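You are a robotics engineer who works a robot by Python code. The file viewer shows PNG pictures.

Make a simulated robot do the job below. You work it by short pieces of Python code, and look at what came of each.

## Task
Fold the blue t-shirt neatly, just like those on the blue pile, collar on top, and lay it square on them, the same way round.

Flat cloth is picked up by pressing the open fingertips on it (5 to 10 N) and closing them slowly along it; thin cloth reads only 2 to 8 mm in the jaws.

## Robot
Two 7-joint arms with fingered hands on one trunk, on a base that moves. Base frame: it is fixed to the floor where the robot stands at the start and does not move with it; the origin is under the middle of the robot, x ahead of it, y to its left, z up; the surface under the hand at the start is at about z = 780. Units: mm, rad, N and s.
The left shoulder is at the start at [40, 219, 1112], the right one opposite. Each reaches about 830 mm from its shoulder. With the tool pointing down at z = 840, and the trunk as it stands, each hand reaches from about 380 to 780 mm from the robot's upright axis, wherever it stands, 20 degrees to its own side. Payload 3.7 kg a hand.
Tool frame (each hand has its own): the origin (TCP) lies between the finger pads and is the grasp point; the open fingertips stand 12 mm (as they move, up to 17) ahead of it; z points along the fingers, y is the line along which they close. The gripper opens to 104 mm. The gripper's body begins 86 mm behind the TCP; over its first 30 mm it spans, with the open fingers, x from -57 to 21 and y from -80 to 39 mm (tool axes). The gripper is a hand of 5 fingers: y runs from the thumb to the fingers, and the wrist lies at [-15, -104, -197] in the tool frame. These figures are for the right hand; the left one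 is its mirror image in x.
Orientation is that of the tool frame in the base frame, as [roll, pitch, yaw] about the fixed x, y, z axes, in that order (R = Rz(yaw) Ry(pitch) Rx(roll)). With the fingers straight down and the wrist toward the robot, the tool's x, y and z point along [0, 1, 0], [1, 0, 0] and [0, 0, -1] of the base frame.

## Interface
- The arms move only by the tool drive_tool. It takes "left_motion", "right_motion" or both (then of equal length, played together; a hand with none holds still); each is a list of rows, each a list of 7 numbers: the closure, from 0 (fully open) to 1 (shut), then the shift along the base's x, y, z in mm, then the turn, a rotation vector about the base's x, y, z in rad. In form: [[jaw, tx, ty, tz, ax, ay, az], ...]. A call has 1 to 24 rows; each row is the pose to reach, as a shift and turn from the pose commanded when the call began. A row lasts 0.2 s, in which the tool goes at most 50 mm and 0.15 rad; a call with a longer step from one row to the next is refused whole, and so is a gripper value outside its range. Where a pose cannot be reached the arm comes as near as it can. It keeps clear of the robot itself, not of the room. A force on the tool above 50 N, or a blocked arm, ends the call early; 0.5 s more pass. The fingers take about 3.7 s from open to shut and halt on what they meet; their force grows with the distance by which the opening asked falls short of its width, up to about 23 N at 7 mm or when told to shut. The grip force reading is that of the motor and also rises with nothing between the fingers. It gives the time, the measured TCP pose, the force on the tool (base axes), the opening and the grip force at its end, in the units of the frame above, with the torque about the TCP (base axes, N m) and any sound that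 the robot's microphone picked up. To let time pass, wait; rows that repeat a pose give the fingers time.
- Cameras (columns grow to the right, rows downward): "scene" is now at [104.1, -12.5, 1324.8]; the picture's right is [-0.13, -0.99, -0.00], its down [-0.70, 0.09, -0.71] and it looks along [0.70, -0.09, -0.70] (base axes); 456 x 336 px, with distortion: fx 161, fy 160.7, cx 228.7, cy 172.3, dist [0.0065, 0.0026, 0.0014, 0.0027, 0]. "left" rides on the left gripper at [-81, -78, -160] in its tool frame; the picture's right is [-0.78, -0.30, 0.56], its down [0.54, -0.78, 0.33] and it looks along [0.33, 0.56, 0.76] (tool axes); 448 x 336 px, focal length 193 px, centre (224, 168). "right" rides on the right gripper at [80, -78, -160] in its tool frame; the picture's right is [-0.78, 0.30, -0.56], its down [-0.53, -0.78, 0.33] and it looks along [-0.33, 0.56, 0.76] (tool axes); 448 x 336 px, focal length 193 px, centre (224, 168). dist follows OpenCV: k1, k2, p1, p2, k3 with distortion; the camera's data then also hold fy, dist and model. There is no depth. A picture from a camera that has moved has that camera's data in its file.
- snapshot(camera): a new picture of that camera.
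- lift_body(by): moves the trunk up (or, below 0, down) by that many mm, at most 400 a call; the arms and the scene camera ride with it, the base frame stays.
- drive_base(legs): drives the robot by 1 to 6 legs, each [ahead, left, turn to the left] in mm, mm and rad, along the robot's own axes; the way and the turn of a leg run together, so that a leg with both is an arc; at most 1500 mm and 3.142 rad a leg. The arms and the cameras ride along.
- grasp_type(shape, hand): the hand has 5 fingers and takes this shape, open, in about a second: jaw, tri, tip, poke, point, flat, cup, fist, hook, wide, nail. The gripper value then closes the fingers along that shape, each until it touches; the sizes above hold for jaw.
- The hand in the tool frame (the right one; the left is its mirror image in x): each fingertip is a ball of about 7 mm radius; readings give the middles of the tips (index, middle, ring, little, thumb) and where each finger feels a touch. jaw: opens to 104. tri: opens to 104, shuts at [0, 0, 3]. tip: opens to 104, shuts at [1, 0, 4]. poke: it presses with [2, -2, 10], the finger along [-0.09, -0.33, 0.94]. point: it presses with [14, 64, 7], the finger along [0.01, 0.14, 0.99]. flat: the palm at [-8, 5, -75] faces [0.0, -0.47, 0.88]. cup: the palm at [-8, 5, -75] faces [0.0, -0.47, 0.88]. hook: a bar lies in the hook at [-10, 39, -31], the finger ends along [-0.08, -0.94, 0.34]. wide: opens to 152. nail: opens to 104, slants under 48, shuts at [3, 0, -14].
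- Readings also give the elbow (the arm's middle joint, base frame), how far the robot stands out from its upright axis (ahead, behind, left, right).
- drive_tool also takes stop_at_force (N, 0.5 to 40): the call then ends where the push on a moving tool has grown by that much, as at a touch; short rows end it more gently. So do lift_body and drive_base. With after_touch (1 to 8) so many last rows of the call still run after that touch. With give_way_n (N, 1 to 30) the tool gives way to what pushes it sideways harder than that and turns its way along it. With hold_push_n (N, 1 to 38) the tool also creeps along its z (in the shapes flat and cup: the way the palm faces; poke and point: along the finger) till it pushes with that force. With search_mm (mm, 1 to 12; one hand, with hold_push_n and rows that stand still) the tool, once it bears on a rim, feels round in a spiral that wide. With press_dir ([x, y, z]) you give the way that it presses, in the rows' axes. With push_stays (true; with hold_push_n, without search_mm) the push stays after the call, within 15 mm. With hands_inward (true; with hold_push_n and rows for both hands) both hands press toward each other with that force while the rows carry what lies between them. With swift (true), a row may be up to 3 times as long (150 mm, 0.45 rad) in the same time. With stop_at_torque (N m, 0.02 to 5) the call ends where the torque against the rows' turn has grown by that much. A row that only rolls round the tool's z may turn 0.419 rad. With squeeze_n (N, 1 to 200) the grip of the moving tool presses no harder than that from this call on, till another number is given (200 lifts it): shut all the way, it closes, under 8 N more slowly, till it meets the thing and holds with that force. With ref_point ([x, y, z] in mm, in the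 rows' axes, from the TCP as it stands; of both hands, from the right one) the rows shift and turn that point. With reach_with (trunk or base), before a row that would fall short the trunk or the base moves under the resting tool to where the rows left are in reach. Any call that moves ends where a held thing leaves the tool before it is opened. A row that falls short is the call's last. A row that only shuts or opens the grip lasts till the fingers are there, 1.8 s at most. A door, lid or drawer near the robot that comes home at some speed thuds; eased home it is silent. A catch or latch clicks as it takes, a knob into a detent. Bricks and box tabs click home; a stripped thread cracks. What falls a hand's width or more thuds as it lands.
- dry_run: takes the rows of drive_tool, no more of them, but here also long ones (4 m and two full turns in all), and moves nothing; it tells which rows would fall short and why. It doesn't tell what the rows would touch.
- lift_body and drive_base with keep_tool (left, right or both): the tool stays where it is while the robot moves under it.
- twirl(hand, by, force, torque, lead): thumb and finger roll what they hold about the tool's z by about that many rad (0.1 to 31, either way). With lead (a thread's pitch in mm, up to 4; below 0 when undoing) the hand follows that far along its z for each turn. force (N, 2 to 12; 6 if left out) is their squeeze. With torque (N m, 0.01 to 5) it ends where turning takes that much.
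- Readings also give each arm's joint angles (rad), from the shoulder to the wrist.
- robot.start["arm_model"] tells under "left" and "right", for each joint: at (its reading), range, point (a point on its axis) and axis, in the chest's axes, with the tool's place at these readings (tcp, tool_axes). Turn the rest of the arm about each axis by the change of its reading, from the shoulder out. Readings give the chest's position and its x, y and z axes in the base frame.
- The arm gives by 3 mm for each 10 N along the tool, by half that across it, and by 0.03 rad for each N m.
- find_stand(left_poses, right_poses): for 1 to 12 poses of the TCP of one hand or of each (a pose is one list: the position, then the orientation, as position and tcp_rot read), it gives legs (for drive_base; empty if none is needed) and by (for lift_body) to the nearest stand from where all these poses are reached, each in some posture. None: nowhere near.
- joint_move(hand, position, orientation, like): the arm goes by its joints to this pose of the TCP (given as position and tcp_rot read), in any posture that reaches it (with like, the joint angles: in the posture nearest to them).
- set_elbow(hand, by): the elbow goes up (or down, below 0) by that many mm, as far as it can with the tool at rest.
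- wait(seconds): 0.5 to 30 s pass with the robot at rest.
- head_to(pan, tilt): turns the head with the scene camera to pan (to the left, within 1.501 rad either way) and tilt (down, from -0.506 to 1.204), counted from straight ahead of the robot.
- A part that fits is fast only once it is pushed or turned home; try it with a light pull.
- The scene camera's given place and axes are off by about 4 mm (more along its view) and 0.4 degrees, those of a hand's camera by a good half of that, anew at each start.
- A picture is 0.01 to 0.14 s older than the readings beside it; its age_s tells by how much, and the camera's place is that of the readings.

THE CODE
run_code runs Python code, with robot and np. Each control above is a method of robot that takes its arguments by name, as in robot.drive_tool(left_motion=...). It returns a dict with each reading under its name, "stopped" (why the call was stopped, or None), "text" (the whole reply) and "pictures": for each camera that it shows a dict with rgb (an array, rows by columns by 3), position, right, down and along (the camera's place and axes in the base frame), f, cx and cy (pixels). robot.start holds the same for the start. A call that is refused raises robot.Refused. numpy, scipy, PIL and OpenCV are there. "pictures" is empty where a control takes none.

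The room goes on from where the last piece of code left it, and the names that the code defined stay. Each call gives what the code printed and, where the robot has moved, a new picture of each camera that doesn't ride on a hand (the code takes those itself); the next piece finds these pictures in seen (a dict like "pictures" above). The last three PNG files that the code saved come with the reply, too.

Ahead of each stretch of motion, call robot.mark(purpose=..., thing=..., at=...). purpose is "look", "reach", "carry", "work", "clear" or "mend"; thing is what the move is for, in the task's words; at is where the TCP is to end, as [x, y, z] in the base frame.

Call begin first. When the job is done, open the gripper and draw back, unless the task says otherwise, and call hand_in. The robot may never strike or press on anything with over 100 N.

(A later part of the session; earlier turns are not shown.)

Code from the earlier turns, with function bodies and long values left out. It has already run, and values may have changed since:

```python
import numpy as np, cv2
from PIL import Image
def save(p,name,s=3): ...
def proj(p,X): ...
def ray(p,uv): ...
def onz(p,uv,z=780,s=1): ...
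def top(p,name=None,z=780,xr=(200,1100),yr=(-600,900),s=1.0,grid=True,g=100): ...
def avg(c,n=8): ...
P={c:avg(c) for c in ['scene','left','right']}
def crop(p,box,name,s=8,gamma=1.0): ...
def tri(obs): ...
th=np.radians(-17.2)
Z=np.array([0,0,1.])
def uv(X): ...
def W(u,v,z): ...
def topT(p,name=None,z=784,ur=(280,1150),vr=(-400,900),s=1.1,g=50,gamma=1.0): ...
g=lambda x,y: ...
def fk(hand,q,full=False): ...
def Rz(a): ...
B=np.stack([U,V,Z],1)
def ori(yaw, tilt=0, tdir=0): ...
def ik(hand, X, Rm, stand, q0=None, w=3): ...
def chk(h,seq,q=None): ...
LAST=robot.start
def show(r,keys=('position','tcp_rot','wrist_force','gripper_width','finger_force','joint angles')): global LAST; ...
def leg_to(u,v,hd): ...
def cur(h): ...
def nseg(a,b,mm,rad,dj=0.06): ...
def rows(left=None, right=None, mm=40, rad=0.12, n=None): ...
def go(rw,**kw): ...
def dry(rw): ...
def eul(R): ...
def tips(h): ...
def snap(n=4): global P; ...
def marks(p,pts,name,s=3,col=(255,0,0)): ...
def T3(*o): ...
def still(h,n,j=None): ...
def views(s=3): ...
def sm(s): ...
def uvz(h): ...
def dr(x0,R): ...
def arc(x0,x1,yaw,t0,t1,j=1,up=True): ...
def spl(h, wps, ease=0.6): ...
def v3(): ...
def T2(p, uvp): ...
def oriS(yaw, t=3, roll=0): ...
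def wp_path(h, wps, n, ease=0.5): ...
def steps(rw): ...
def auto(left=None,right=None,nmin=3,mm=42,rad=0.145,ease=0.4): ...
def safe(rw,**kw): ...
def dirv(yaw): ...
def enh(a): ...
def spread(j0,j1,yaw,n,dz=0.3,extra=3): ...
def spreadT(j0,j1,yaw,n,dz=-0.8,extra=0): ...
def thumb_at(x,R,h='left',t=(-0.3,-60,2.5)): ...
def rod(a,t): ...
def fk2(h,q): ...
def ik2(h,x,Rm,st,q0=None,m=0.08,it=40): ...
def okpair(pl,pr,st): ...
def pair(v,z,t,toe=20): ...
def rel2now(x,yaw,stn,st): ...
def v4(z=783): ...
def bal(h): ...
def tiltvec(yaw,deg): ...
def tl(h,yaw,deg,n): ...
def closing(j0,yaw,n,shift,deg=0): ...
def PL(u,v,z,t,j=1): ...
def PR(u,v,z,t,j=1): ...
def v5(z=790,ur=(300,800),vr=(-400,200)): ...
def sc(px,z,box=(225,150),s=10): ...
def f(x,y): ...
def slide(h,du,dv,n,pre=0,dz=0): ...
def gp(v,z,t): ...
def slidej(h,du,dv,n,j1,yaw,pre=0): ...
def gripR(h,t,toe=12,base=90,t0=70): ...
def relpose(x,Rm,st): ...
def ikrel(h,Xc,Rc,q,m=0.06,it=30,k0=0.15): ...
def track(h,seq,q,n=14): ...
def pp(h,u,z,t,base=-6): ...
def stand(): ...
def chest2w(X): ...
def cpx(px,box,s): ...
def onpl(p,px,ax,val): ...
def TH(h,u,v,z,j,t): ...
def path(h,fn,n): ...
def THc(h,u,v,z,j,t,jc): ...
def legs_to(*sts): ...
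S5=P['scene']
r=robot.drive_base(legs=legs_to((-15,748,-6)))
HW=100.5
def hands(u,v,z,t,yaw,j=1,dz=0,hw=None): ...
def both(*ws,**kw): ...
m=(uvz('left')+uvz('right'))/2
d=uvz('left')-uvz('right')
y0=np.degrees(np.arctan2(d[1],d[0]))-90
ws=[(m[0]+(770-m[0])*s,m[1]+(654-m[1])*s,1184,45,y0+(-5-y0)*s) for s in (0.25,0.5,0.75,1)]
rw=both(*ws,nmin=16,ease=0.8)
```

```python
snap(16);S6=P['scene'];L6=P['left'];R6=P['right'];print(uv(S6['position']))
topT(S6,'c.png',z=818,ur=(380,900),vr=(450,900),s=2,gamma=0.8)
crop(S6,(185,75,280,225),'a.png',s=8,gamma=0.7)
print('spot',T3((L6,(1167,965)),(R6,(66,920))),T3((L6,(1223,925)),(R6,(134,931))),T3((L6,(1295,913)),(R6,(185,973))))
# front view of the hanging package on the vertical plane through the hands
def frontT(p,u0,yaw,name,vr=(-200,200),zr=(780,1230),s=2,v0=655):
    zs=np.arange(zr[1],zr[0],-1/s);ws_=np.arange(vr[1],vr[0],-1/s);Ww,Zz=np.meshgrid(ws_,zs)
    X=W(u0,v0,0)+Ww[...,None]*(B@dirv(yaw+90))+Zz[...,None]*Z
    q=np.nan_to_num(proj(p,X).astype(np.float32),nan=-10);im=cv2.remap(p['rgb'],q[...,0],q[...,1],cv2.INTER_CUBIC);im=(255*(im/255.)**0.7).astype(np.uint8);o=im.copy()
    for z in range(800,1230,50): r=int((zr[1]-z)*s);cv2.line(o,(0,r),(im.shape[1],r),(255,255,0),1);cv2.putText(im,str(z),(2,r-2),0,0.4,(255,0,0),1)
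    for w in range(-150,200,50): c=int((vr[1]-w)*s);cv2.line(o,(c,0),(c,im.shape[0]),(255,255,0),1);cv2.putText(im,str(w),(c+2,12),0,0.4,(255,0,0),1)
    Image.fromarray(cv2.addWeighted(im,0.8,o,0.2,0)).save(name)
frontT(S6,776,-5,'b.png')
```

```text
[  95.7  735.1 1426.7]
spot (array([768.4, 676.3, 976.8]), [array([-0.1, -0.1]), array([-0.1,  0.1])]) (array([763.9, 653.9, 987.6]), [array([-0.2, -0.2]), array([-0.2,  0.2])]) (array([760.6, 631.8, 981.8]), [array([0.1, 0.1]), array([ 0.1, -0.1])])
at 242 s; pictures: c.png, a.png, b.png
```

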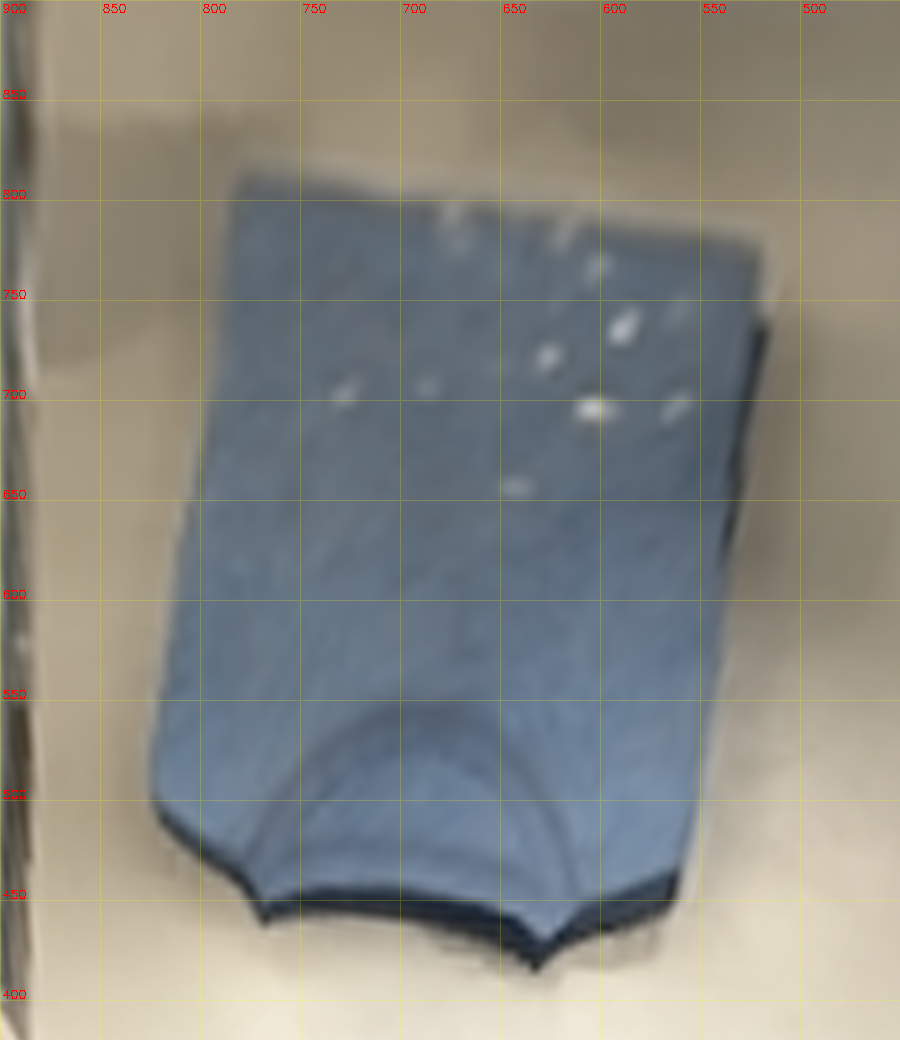

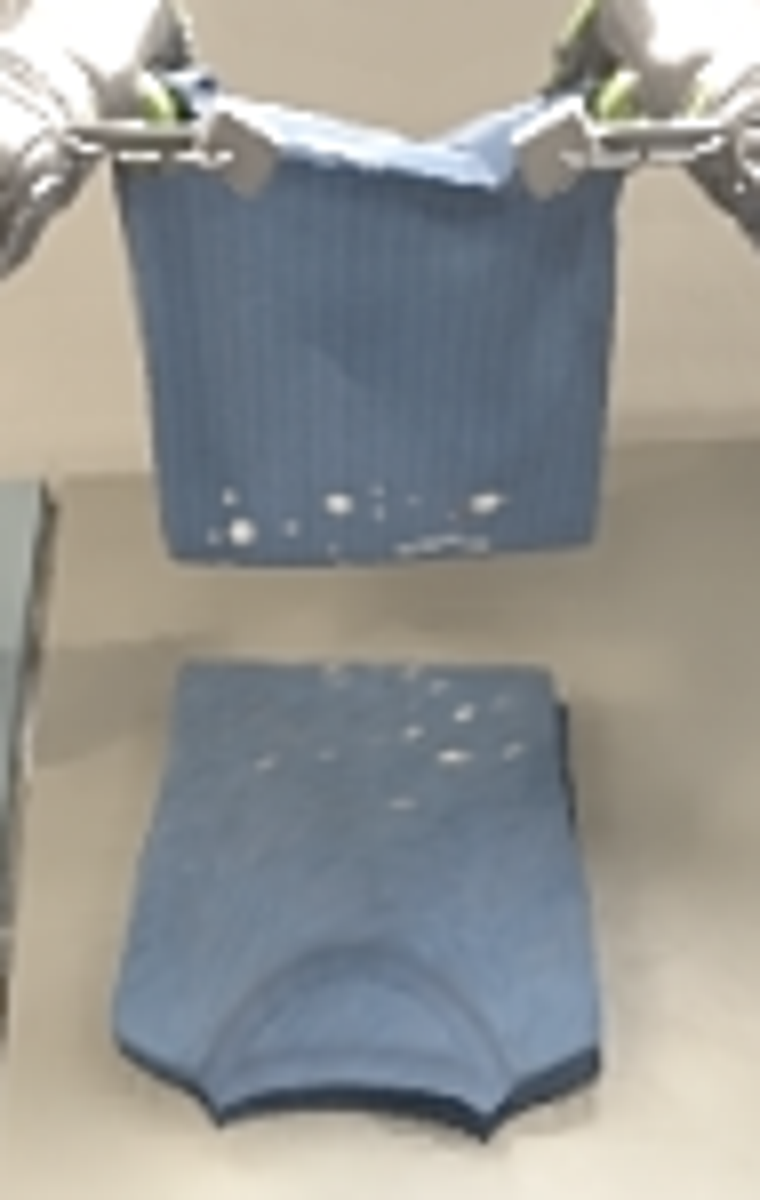

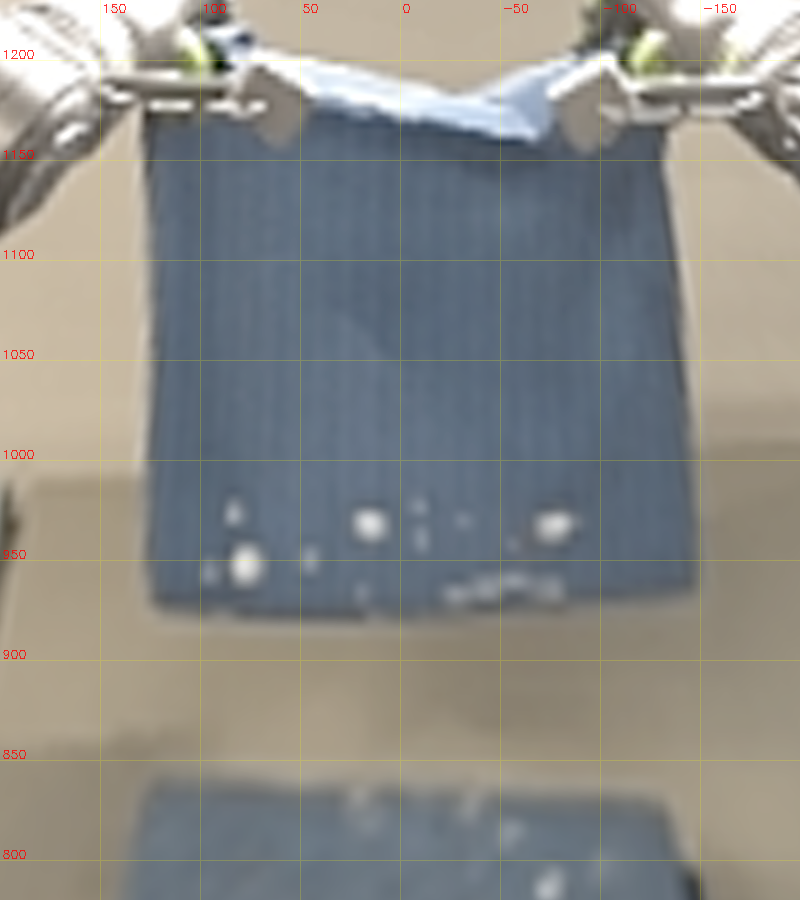

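```python
def handframe(pl,pr):
    m=(pl+pr)/2;n=pl-pr;n[2]=0;n/=np.linalg.norm(n);fw=np.cross(n,Z);return m,np.array([fw,n,Z]).T
m6,F6=handframe(np.array(LAST['left_position']),np.array(LAST['right_position']))
m5,F5=handframe(W(466.3,350.9,1185.2),W(594.1,195.5,1184.8))
def tocam(p,m,F):
    q=dict(p);q['position']=F.T@(np.array(p['position'])-m)
    for k in ('right','down','along'): q[k]=F.T@np.array(p[k])
    return q
c5,c6,cl,cr=tocam(S5,m5,F5),tocam(S6,m6,F6),tocam(L6,m6,F6),tocam(R6,m6,F6)
crop(S5,(180,85,280,185),'a.png',s=10,gamma=0.6)
print(c5['position'].round(),c6['position'].round(),cl['position'].round(),cr['position'].round())
print('corner',tri([(c5,f(771,486)),(c6,cpx((597,540),(185,75),8))]))
for px in [(2,976),(85,1005)]:
    d=ray(cr,np.array(f(*px)));print('R edge',[(cr['position']+d*(x-cr['position'][0])/d[0]).round() for x in (-20,0,20,40)])
d=ray(c6,np.array(cpx((330,563),(185,75),8)));print('scene edge',[(c6['position']+d*(x-c6['position'][0])/d[0]).round() for x in (-20,0,20,40,60)])
crop(R6,(0,260,120,336),'right.png',s=10,gamma=0.6);crop(L6,(328,260,448,336),'left.png',s=10,gamma=0.6)
```

```text
[-384.  270.  242.] [-679.   20.  243.] [-180.   58.   64.] [-180.  -58.   62.]
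corner (array([   0.50214584, -147.38020773, -249.70871189]), [array([ 0.3, -1.5]), array([-0.8,  1.2])])
R edge [array([ -20.,   23., -213.]), array([   0.,   33., -248.]), array([  20.,   43., -282.]), array([  40.,   53., -317.])]
R edge [array([ -20.,   -4., -212.]), array([   0.,    2., -246.]), array([  20.,    9., -280.]), array([  40.,   16., -314.])]
scene edge [array([ -20.,   20., -243.]), array([   0.,   20., -257.]), array([  20.,   20., -272.]), array([  40.,   20., -287.]), array([  60.,   20., -301.])]
at 242 s; pictures: a.png, right.png, left.png
```

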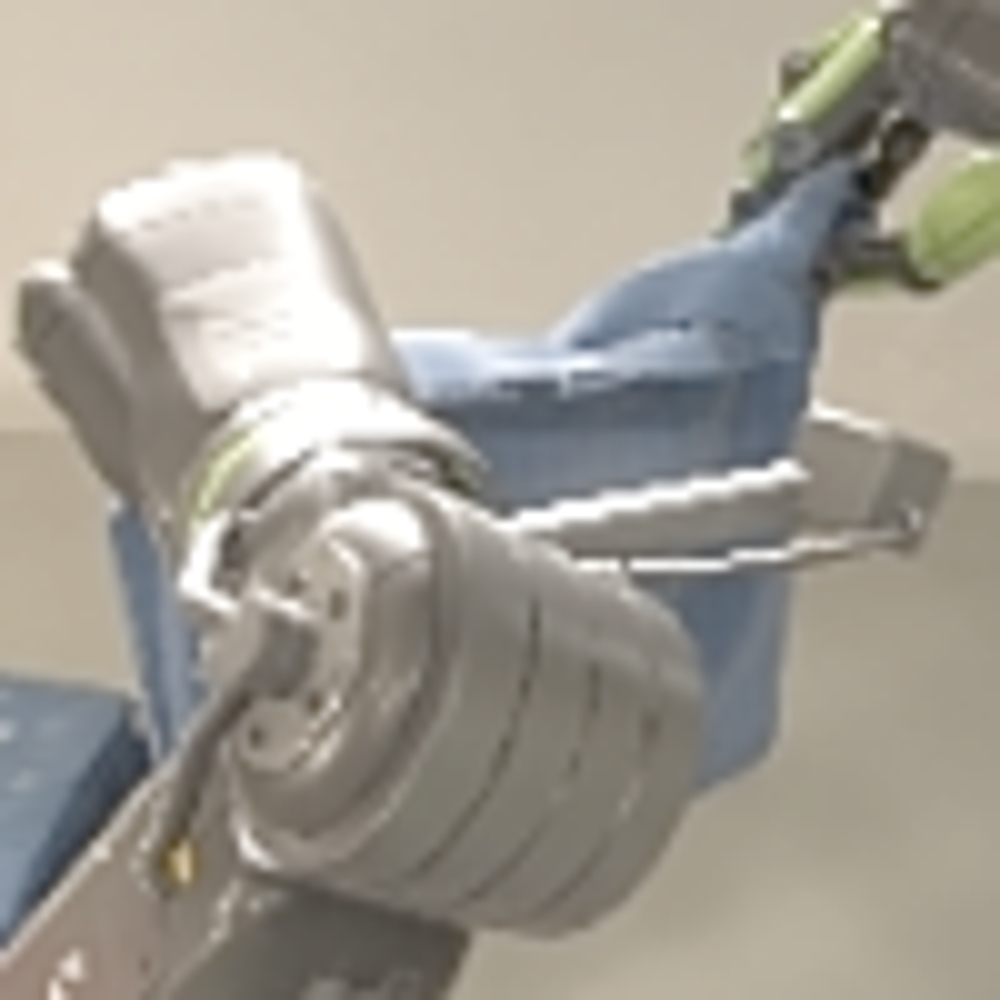

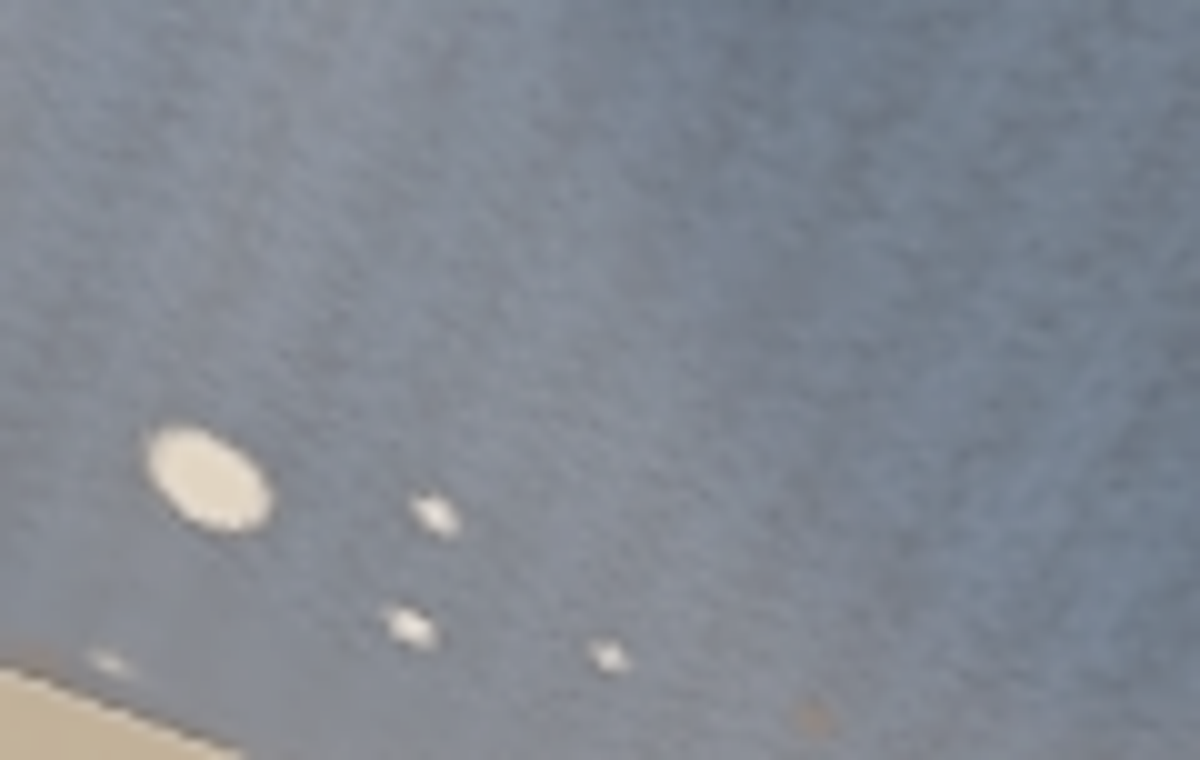

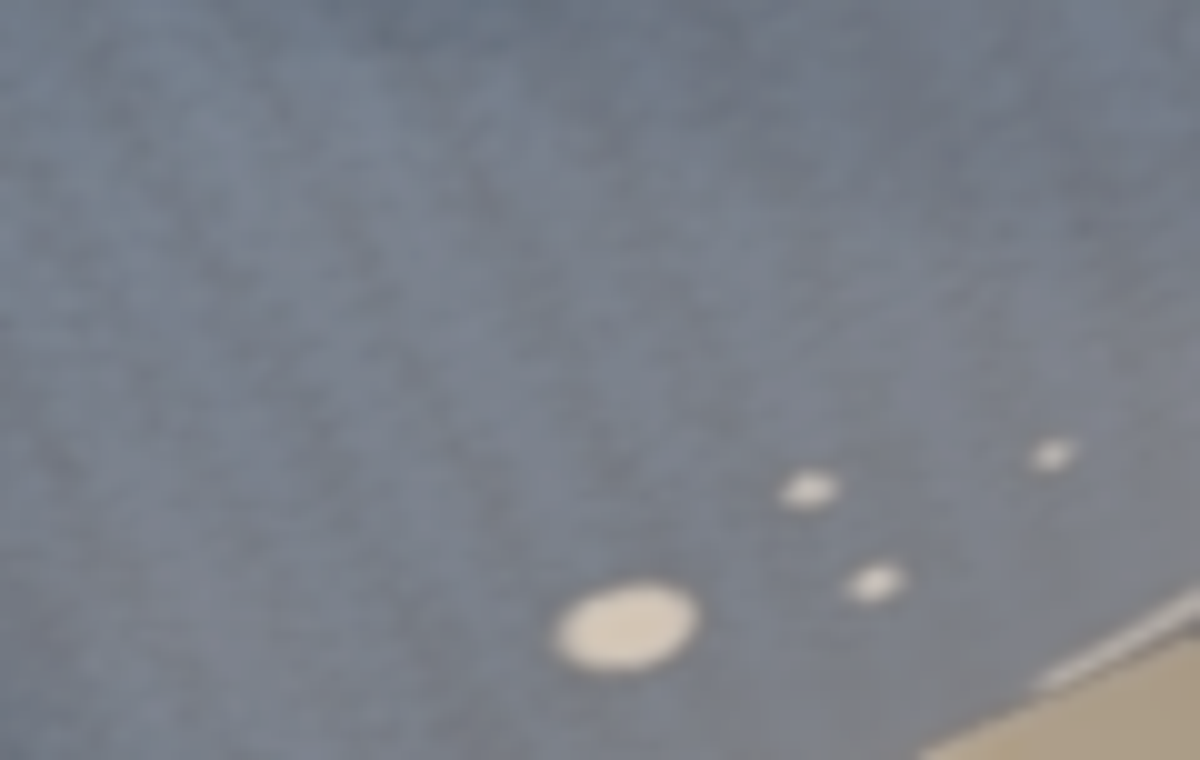

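```python
def drawpts(p,pts,box,name,s=10,gamma=0.6):
    a=p['rgb'][box[1]:box[3],box[0]:box[2]];a=(255*(a/255.)**gamma).astype(np.uint8)
    im=np.array(Image.fromarray(a).resize((a.shape[1]*s,a.shape[0]*s),Image.BICUBIC))
    for X,col in pts:
        q=proj(p,np.array(X,float));cv2.circle(im,tuple(((q-np.array(box[:2])+.5)*s-.5).round().astype(int).tolist()),4,col,1)
    Image.fromarray(im).save(name)
pts=[((5,125,z),(255,0,0)) for z in range(0,-301,-50)]+[((x,125,-265),(0,255,0)) for x in (20,35,50)]+[((5,-145,z),(255,0,0)) for z in range(0,-301,-50)]+[((x,-145,-255),(0,255,0)) for x in (20,35,50)]
drawpts(c5,pts,(180,85,280,185),'a.png')
```

```text
at 242 s; pictures: a.png
```

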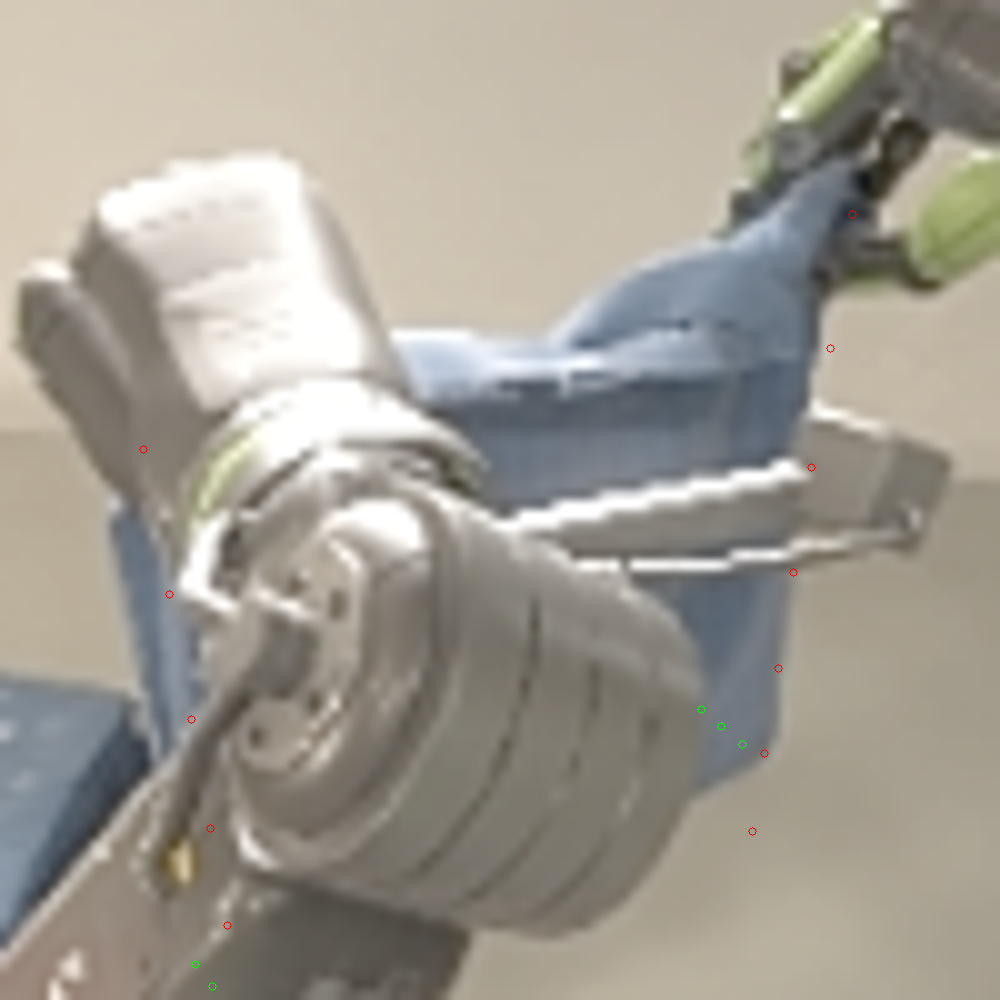

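```python
def s5(px): return cpx(px,(110,135),12)
def s6(px): return cpx(px,(185,75),8)
for nm,a,b in [('spot A',(760,294),(412,733)),('spot B',(843,279),(463,712)),('spot C',(783,335),(452,757)),('spot D',(538,307),(265,763)),('spot E',(680,385),(402,803)),('far L',(522,158),(182,662)),('far R',(992,235),(550,666)),('sh L',(106,622),(114,1037)),('tip L',(203,750),(218,1112)),('tip R',(520,803),(488,1113)),('front neck',(450,555),(352,942))]:
    X,e=tri([(S5,s5(a)),(S6,s6(b))]);print(nm,uv(X),e)
```

```text
spot A [731.2 624.7 810.3] [array([-0. ,  0.3]), array([-0. , -0.3])]
spot B [744.2 587.  812.8] [array([-0. ,  0.1]), array([ 0. , -0.1])]
spot C [700.3 602.  814.2] [array([-0. ,  0.2]), array([-0. , -0.2])]
spot D [712.3 727.6 810.7] [array([-0. ,  0.3]), array([-0. , -0.3])]
spot E [666.3 640.5 810.2] [array([-0.1,  0.3]), array([-0. , -0.4])]
far L [820.8 781.5 813.3] [array([-0. ,  0.3]), array([-0. , -0.4])]
far R [774.9 519.4 821.2] [array([-0., -0.]), array([0., 0.])]
sh L [508.5 825.  809.4] [array([-0.2,  0.7]), array([ 0. , -0.7])]
tip L [466.3 769.9 787.9] [array([-0.1,  0.4]), array([-0. , -0.5])]
tip R [443.4 624.  801.6] [array([-0.2,  0.7]), array([-0. , -0.8])]
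front neck [543.1 686.9 828.4] [array([-0.1,  0.3]), array([-0. , -0.3])]
at 242 s; pictures: none, as the robot has not moved
```

```python
robot.mark(purpose='carry',thing='blue t-shirt',at=W(512,787,832).tolist())
rw=both((760,666,1120,45,-4.3),(754,667,1074,46,-4.3),(728,669,1045,47,-4.3),(684,673,1008,49,-4.3),(630,677,960,52,-4.3),nmin=20,ease=0.5)
safe(rw)
snap(10)
topT(P['scene'],'c.png',z=825,ur=(380,950),vr=(450,900),s=2,gamma=0.8);crop(P['scene'],(180,110,285,225),'a.png',s=9,gamma=0.7)
Image.fromarray(np.hstack([P['left']['rgb'],P['right']['rgb']])).resize((1792,672),Image.BICUBIC).save('b.png')
```

```text
t 246.6 stopped None
  left uvz [636.4 777.3 959.9] tcp_rot=[2.231, 0.07, 0.998] wrist_force=[0.6, -0.9, -0.4] gripper_width=8.1 finger_force=23.0 joint angles=[0.368, 0.23, -0.468, 1.637, -0.475, -0.443, 0.874]
  right uvz [621.4 576.2 960.8] tcp_rot=[2.233, -0.063, 1.39] wrist_force=[-0.1, -0.3, 0.2] gripper_width=0.2 finger_force=22.8 joint angles=[0.387, 0.237, -0.436, 1.606, -0.272, -0.372, 0.684]
  base uv [-12.  745.5] hd -6.3 chest z 1215.6
  >> ["left joints allow a turn about the tool's z of: [5.585, -0.349]", "right joints allow a turn about the tool's z of: [0.349, -5.411]"]
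at 247 s; pictures: scene, c.png, a.png, b.png
```

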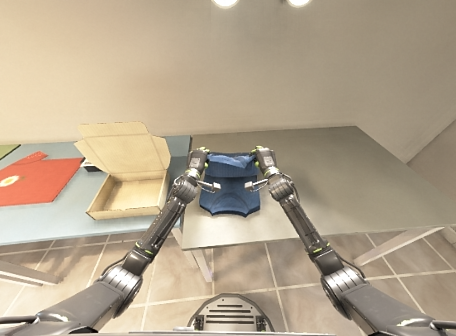

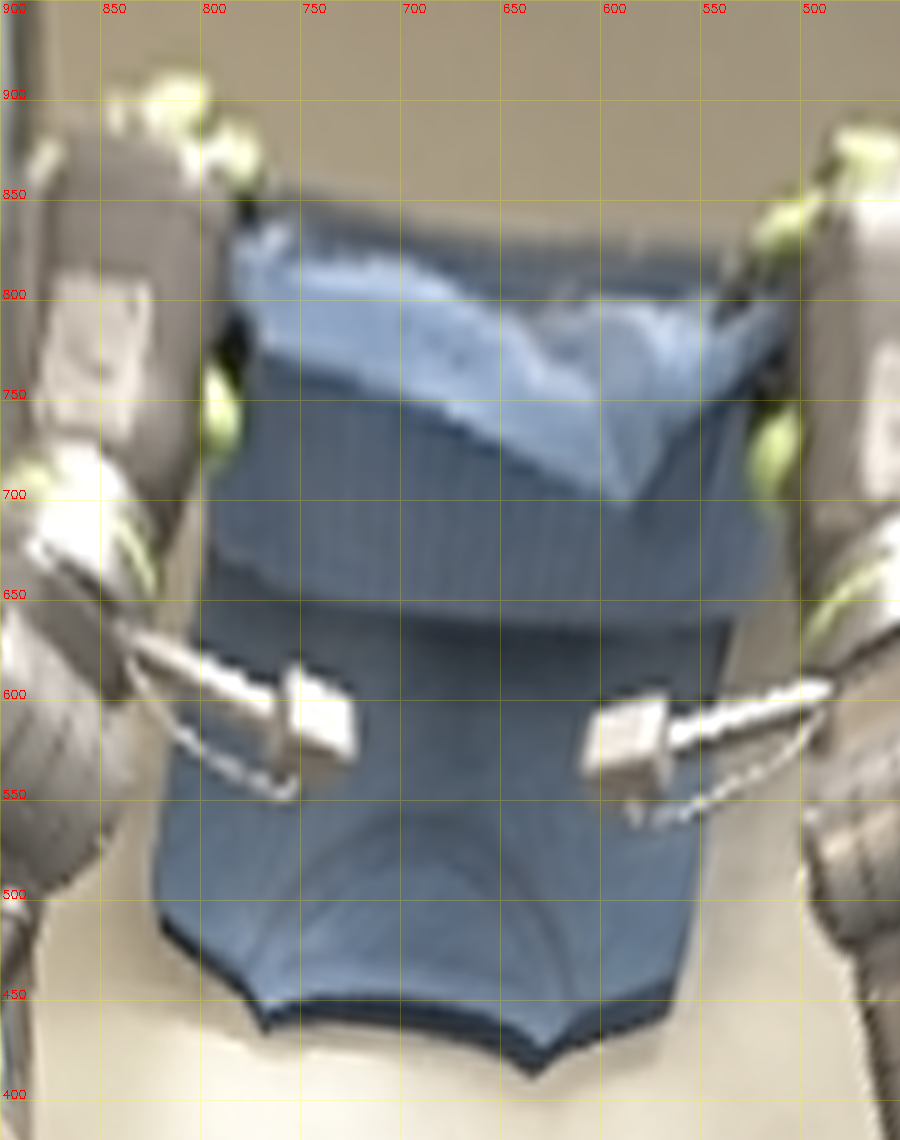

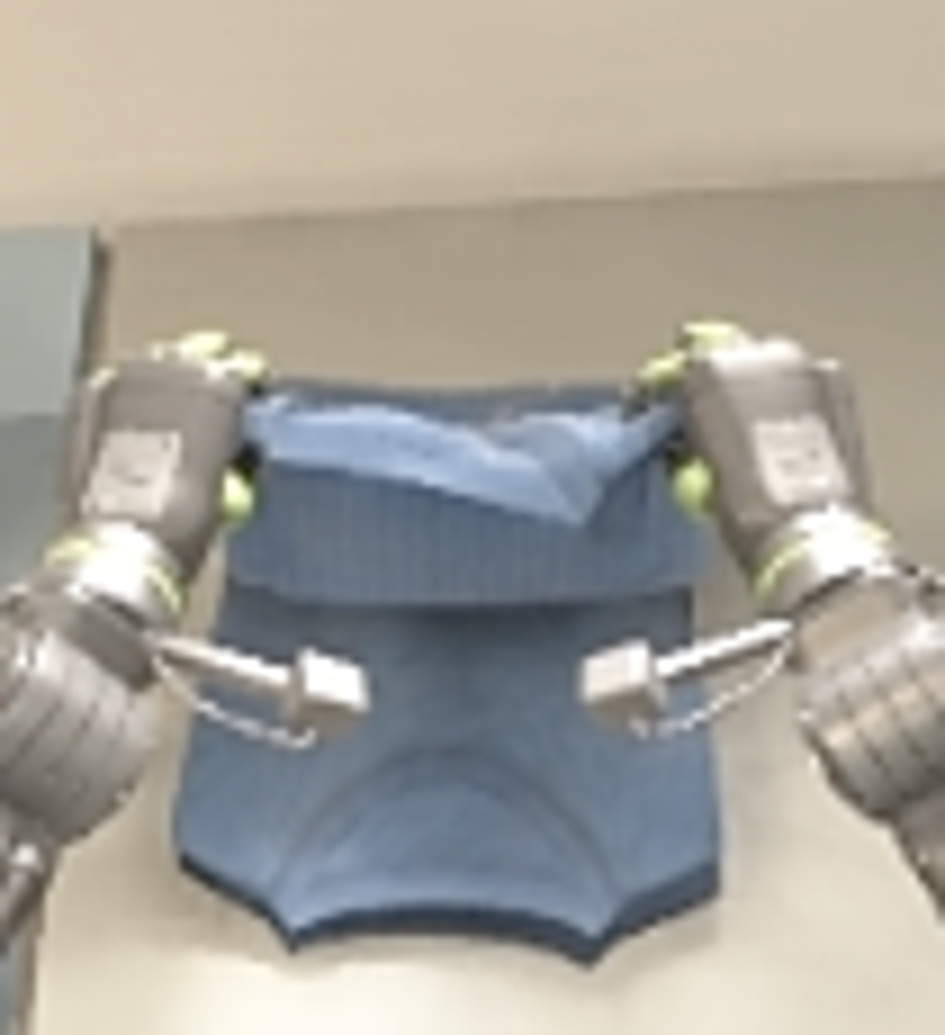

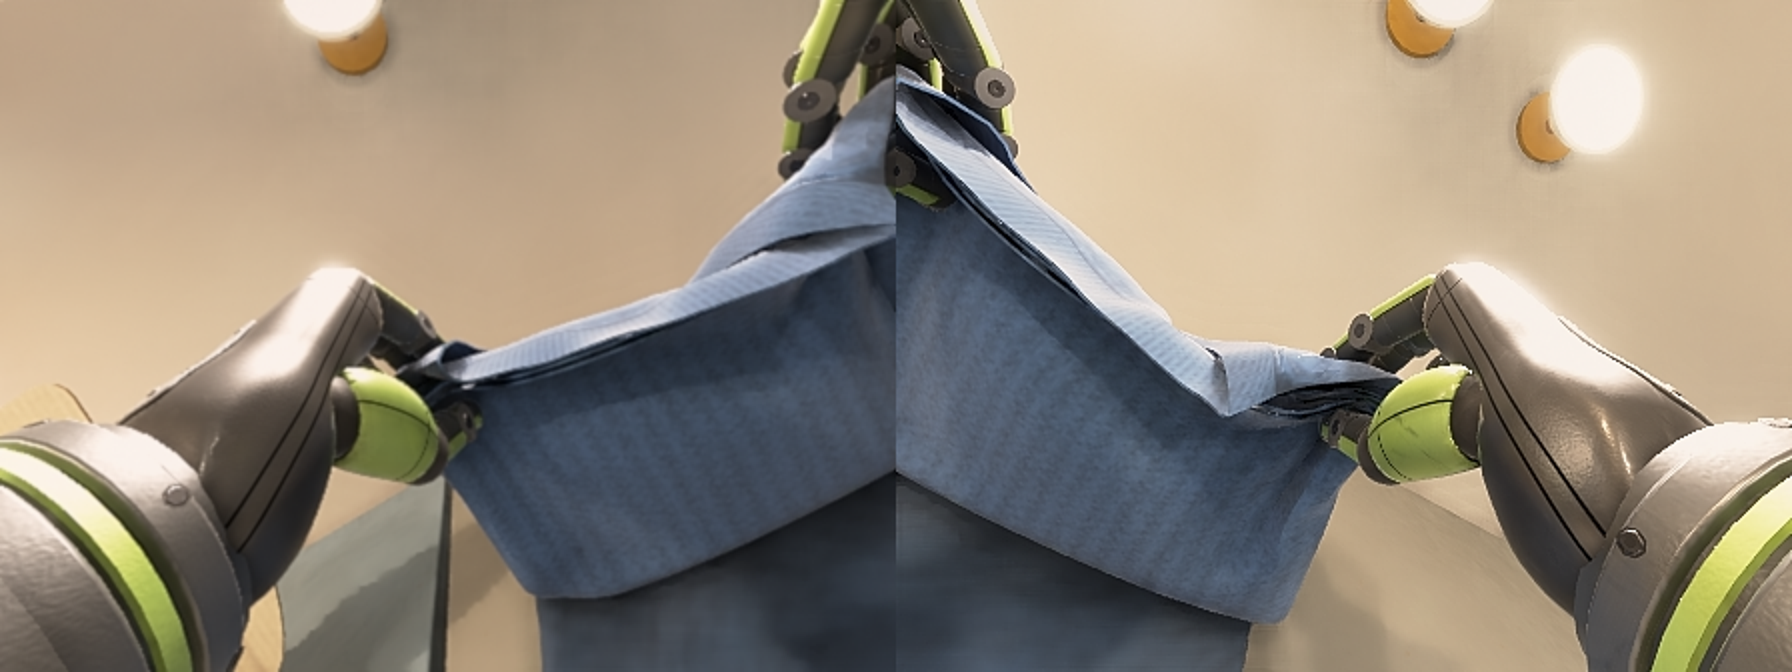

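```python
rw=both((585,683,922,54,-4.3),(545,687,884,56,-4.3),(516,690,852,58,-4.3),nmin=12,ease=0.5)
safe(rw)
snap(10)
def pileov(p,name,z=828,ur=(380,900),vr=(480,880),s=2.4,gamma=0.75):
    im=topT(p,None,z=z,ur=ur,vr=vr,s=s,gamma=gamma)
    pts=np.array([[(vr[1]-v)*s,(ur[1]-u)*s] for u,v in PILE]).round().astype(np.int32)
    o=im.copy();cv2.polylines(o,[pts],True,(255,0,0),1);im=cv2.addWeighted(im,0.4,o,0.6,0);Image.fromarray(im).save(name)
PILE=[(820,782),(783,518),(470,558),(452,603),(441,625),(459,690),(460,769),(474,783),(506,825)]
pileov(P['scene'],'c.png');crop(P['scene'],(180,130,285,235),'a.png',s=9,gamma=0.7)
Image.fromarray(np.hstack([P['left']['rgb'],P['right']['rgb']])).resize((1792,672),Image.BICUBIC).save('b.png')
```

```text
t 250.2 stopped None
  left uvz [524.3 790.3 853.1] tcp_rot=[2.121, 0.036, 0.988] wrist_force=[1.0, -1.0, -0.4] gripper_width=7.8 finger_force=22.6 joint angles=[-0.129, -0.141, -0.061, 1.639, -0.826, 0.19, 0.716]
  right uvz [508.9 590.2 851.8] tcp_rot=[2.129, -0.046, 1.4] wrist_force=[0.0, -0.6, 0.3] gripper_width=0.2 finger_force=22.8 joint angles=[-0.084, -0.003, -0.164, 1.616, -0.536, 0.143, 0.565]
  base uv [-12.  745.5] hd -6.3 chest z 1215.6
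  >> ["left joints allow a turn about the tool's z of: [2.269, 0.0]", "right joints allow a turn about the tool's z of: [0.175, -2.269]"]
at 250 s; pictures: scene, c.png, a.png, b.png
```

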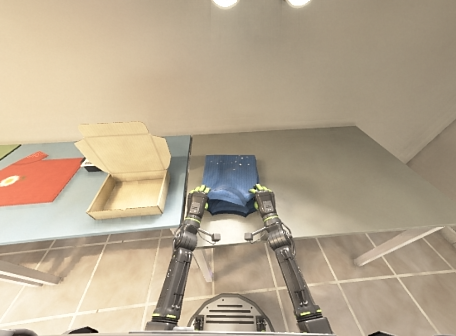

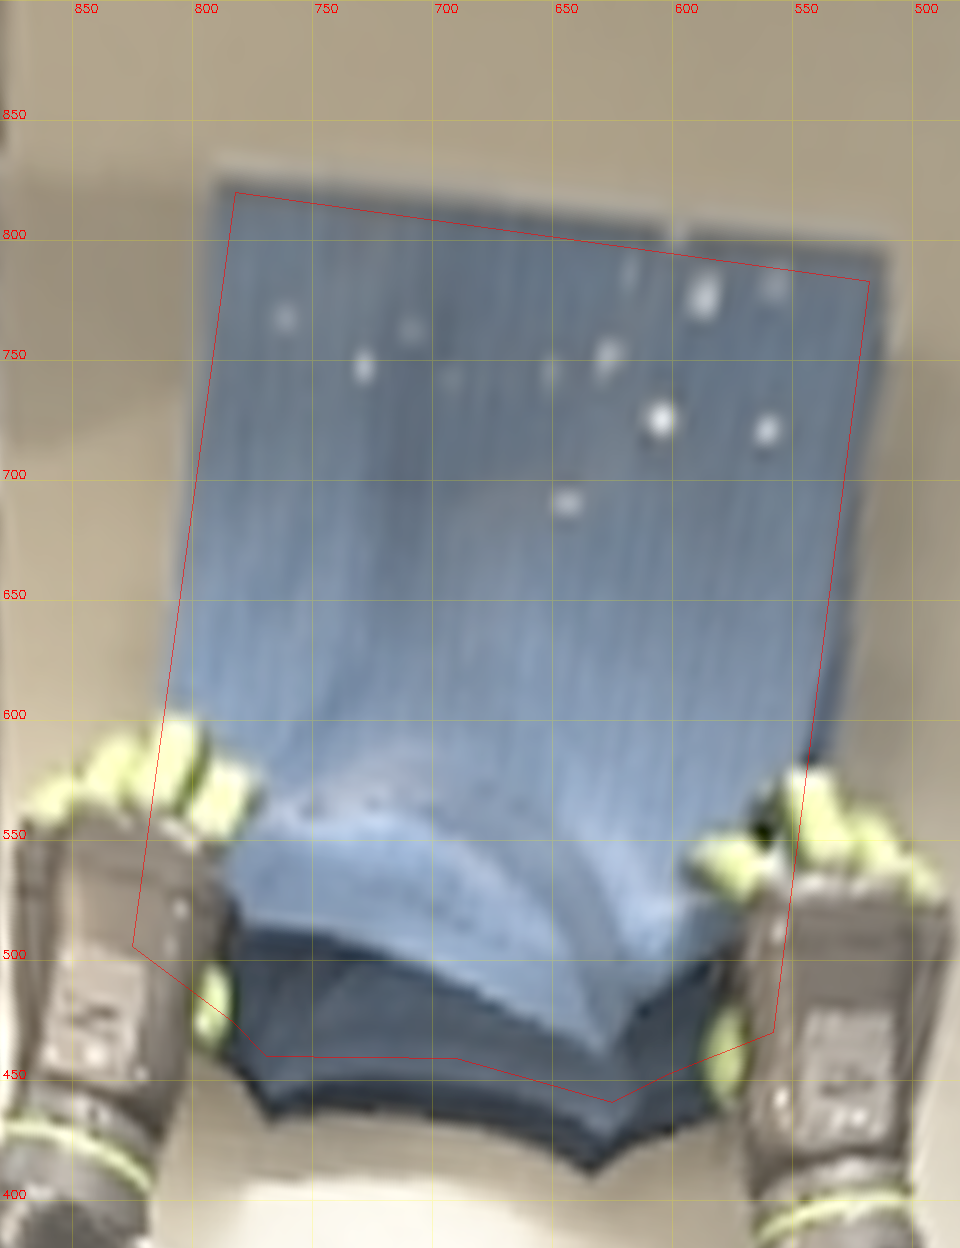

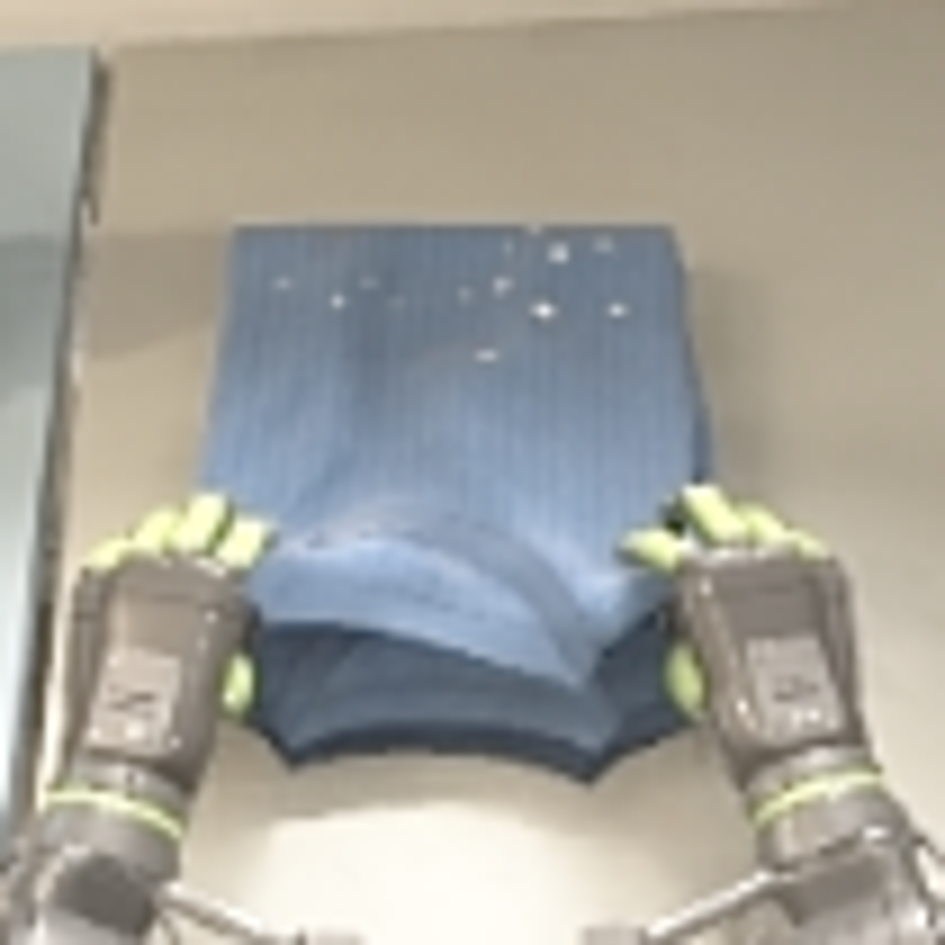

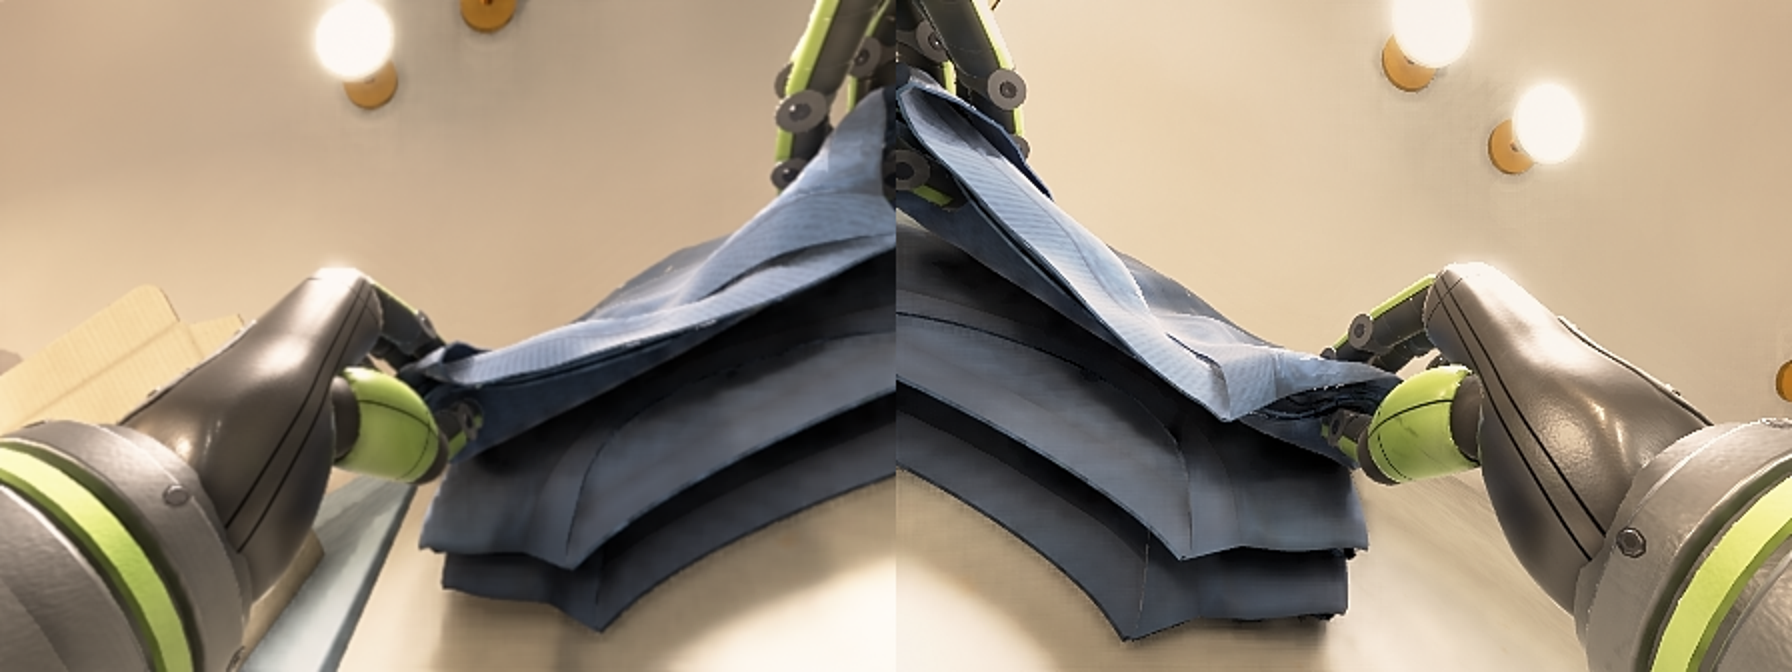

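```python
rw=both((507,690.5,840,59,-5.0),(501,691,831,60,-5.5),nmin=6,ease=0.6)
safe(rw)
snap(10)
pileov(P['scene'],'c.png',z=832)
crop(P['left'],(180,20,448,336),'left.png',s=4,gamma=0.6);crop(P['right'],(0,20,268,336),'right.png',s=4,gamma=0.6)
for h in ('left','right'): print(h,[uv(t) for t in tips(h)])
```

```text
t 251.9 stopped None
  left uvz [510.7 790.7 831.6] tcp_rot=[2.086, 0.038, 0.968] wrist_force=[1.7, -0.7, 3.0] gripper_width=7.6 finger_force=23.1 joint angles=[-0.152, -0.136, -0.047, 1.564, -0.604, 0.316, 0.496]
  right uvz [491.7 590.9 833.4] tcp_rot=[2.08, -0.032, 1.384] wrist_force=[2.0, -1.7, 3.4] gripper_width=0.2 finger_force=22.8 joint angles=[-0.134, -0.059, -0.11, 1.557, -0.44, 0.298, 0.398]
  base uv [-12.  745.5] hd -6.3 chest z 1215.2
  >> ["left joints allow a turn about the tool's z of: [2.269, 0.0]", "right joints allow a turn about the tool's z of: [0.175, -2.269]"]
left [array([519.8, 784.2, 841.4]), array([521.6, 800.5, 839.6]), array([524.1, 816.2, 836.9]), array([517.6, 834.3, 842. ]), array([507.8, 787.7, 826.8])]
right [array([497.2, 604.5, 838.2]), array([504.6, 581.1, 841. ]), array([495.9, 563.6, 835.2]), array([488.1, 547.5, 841.5]), array([489.9, 589. , 825.5])]
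at 253 s; pictures: scene, c.png, left.png, right.png
```

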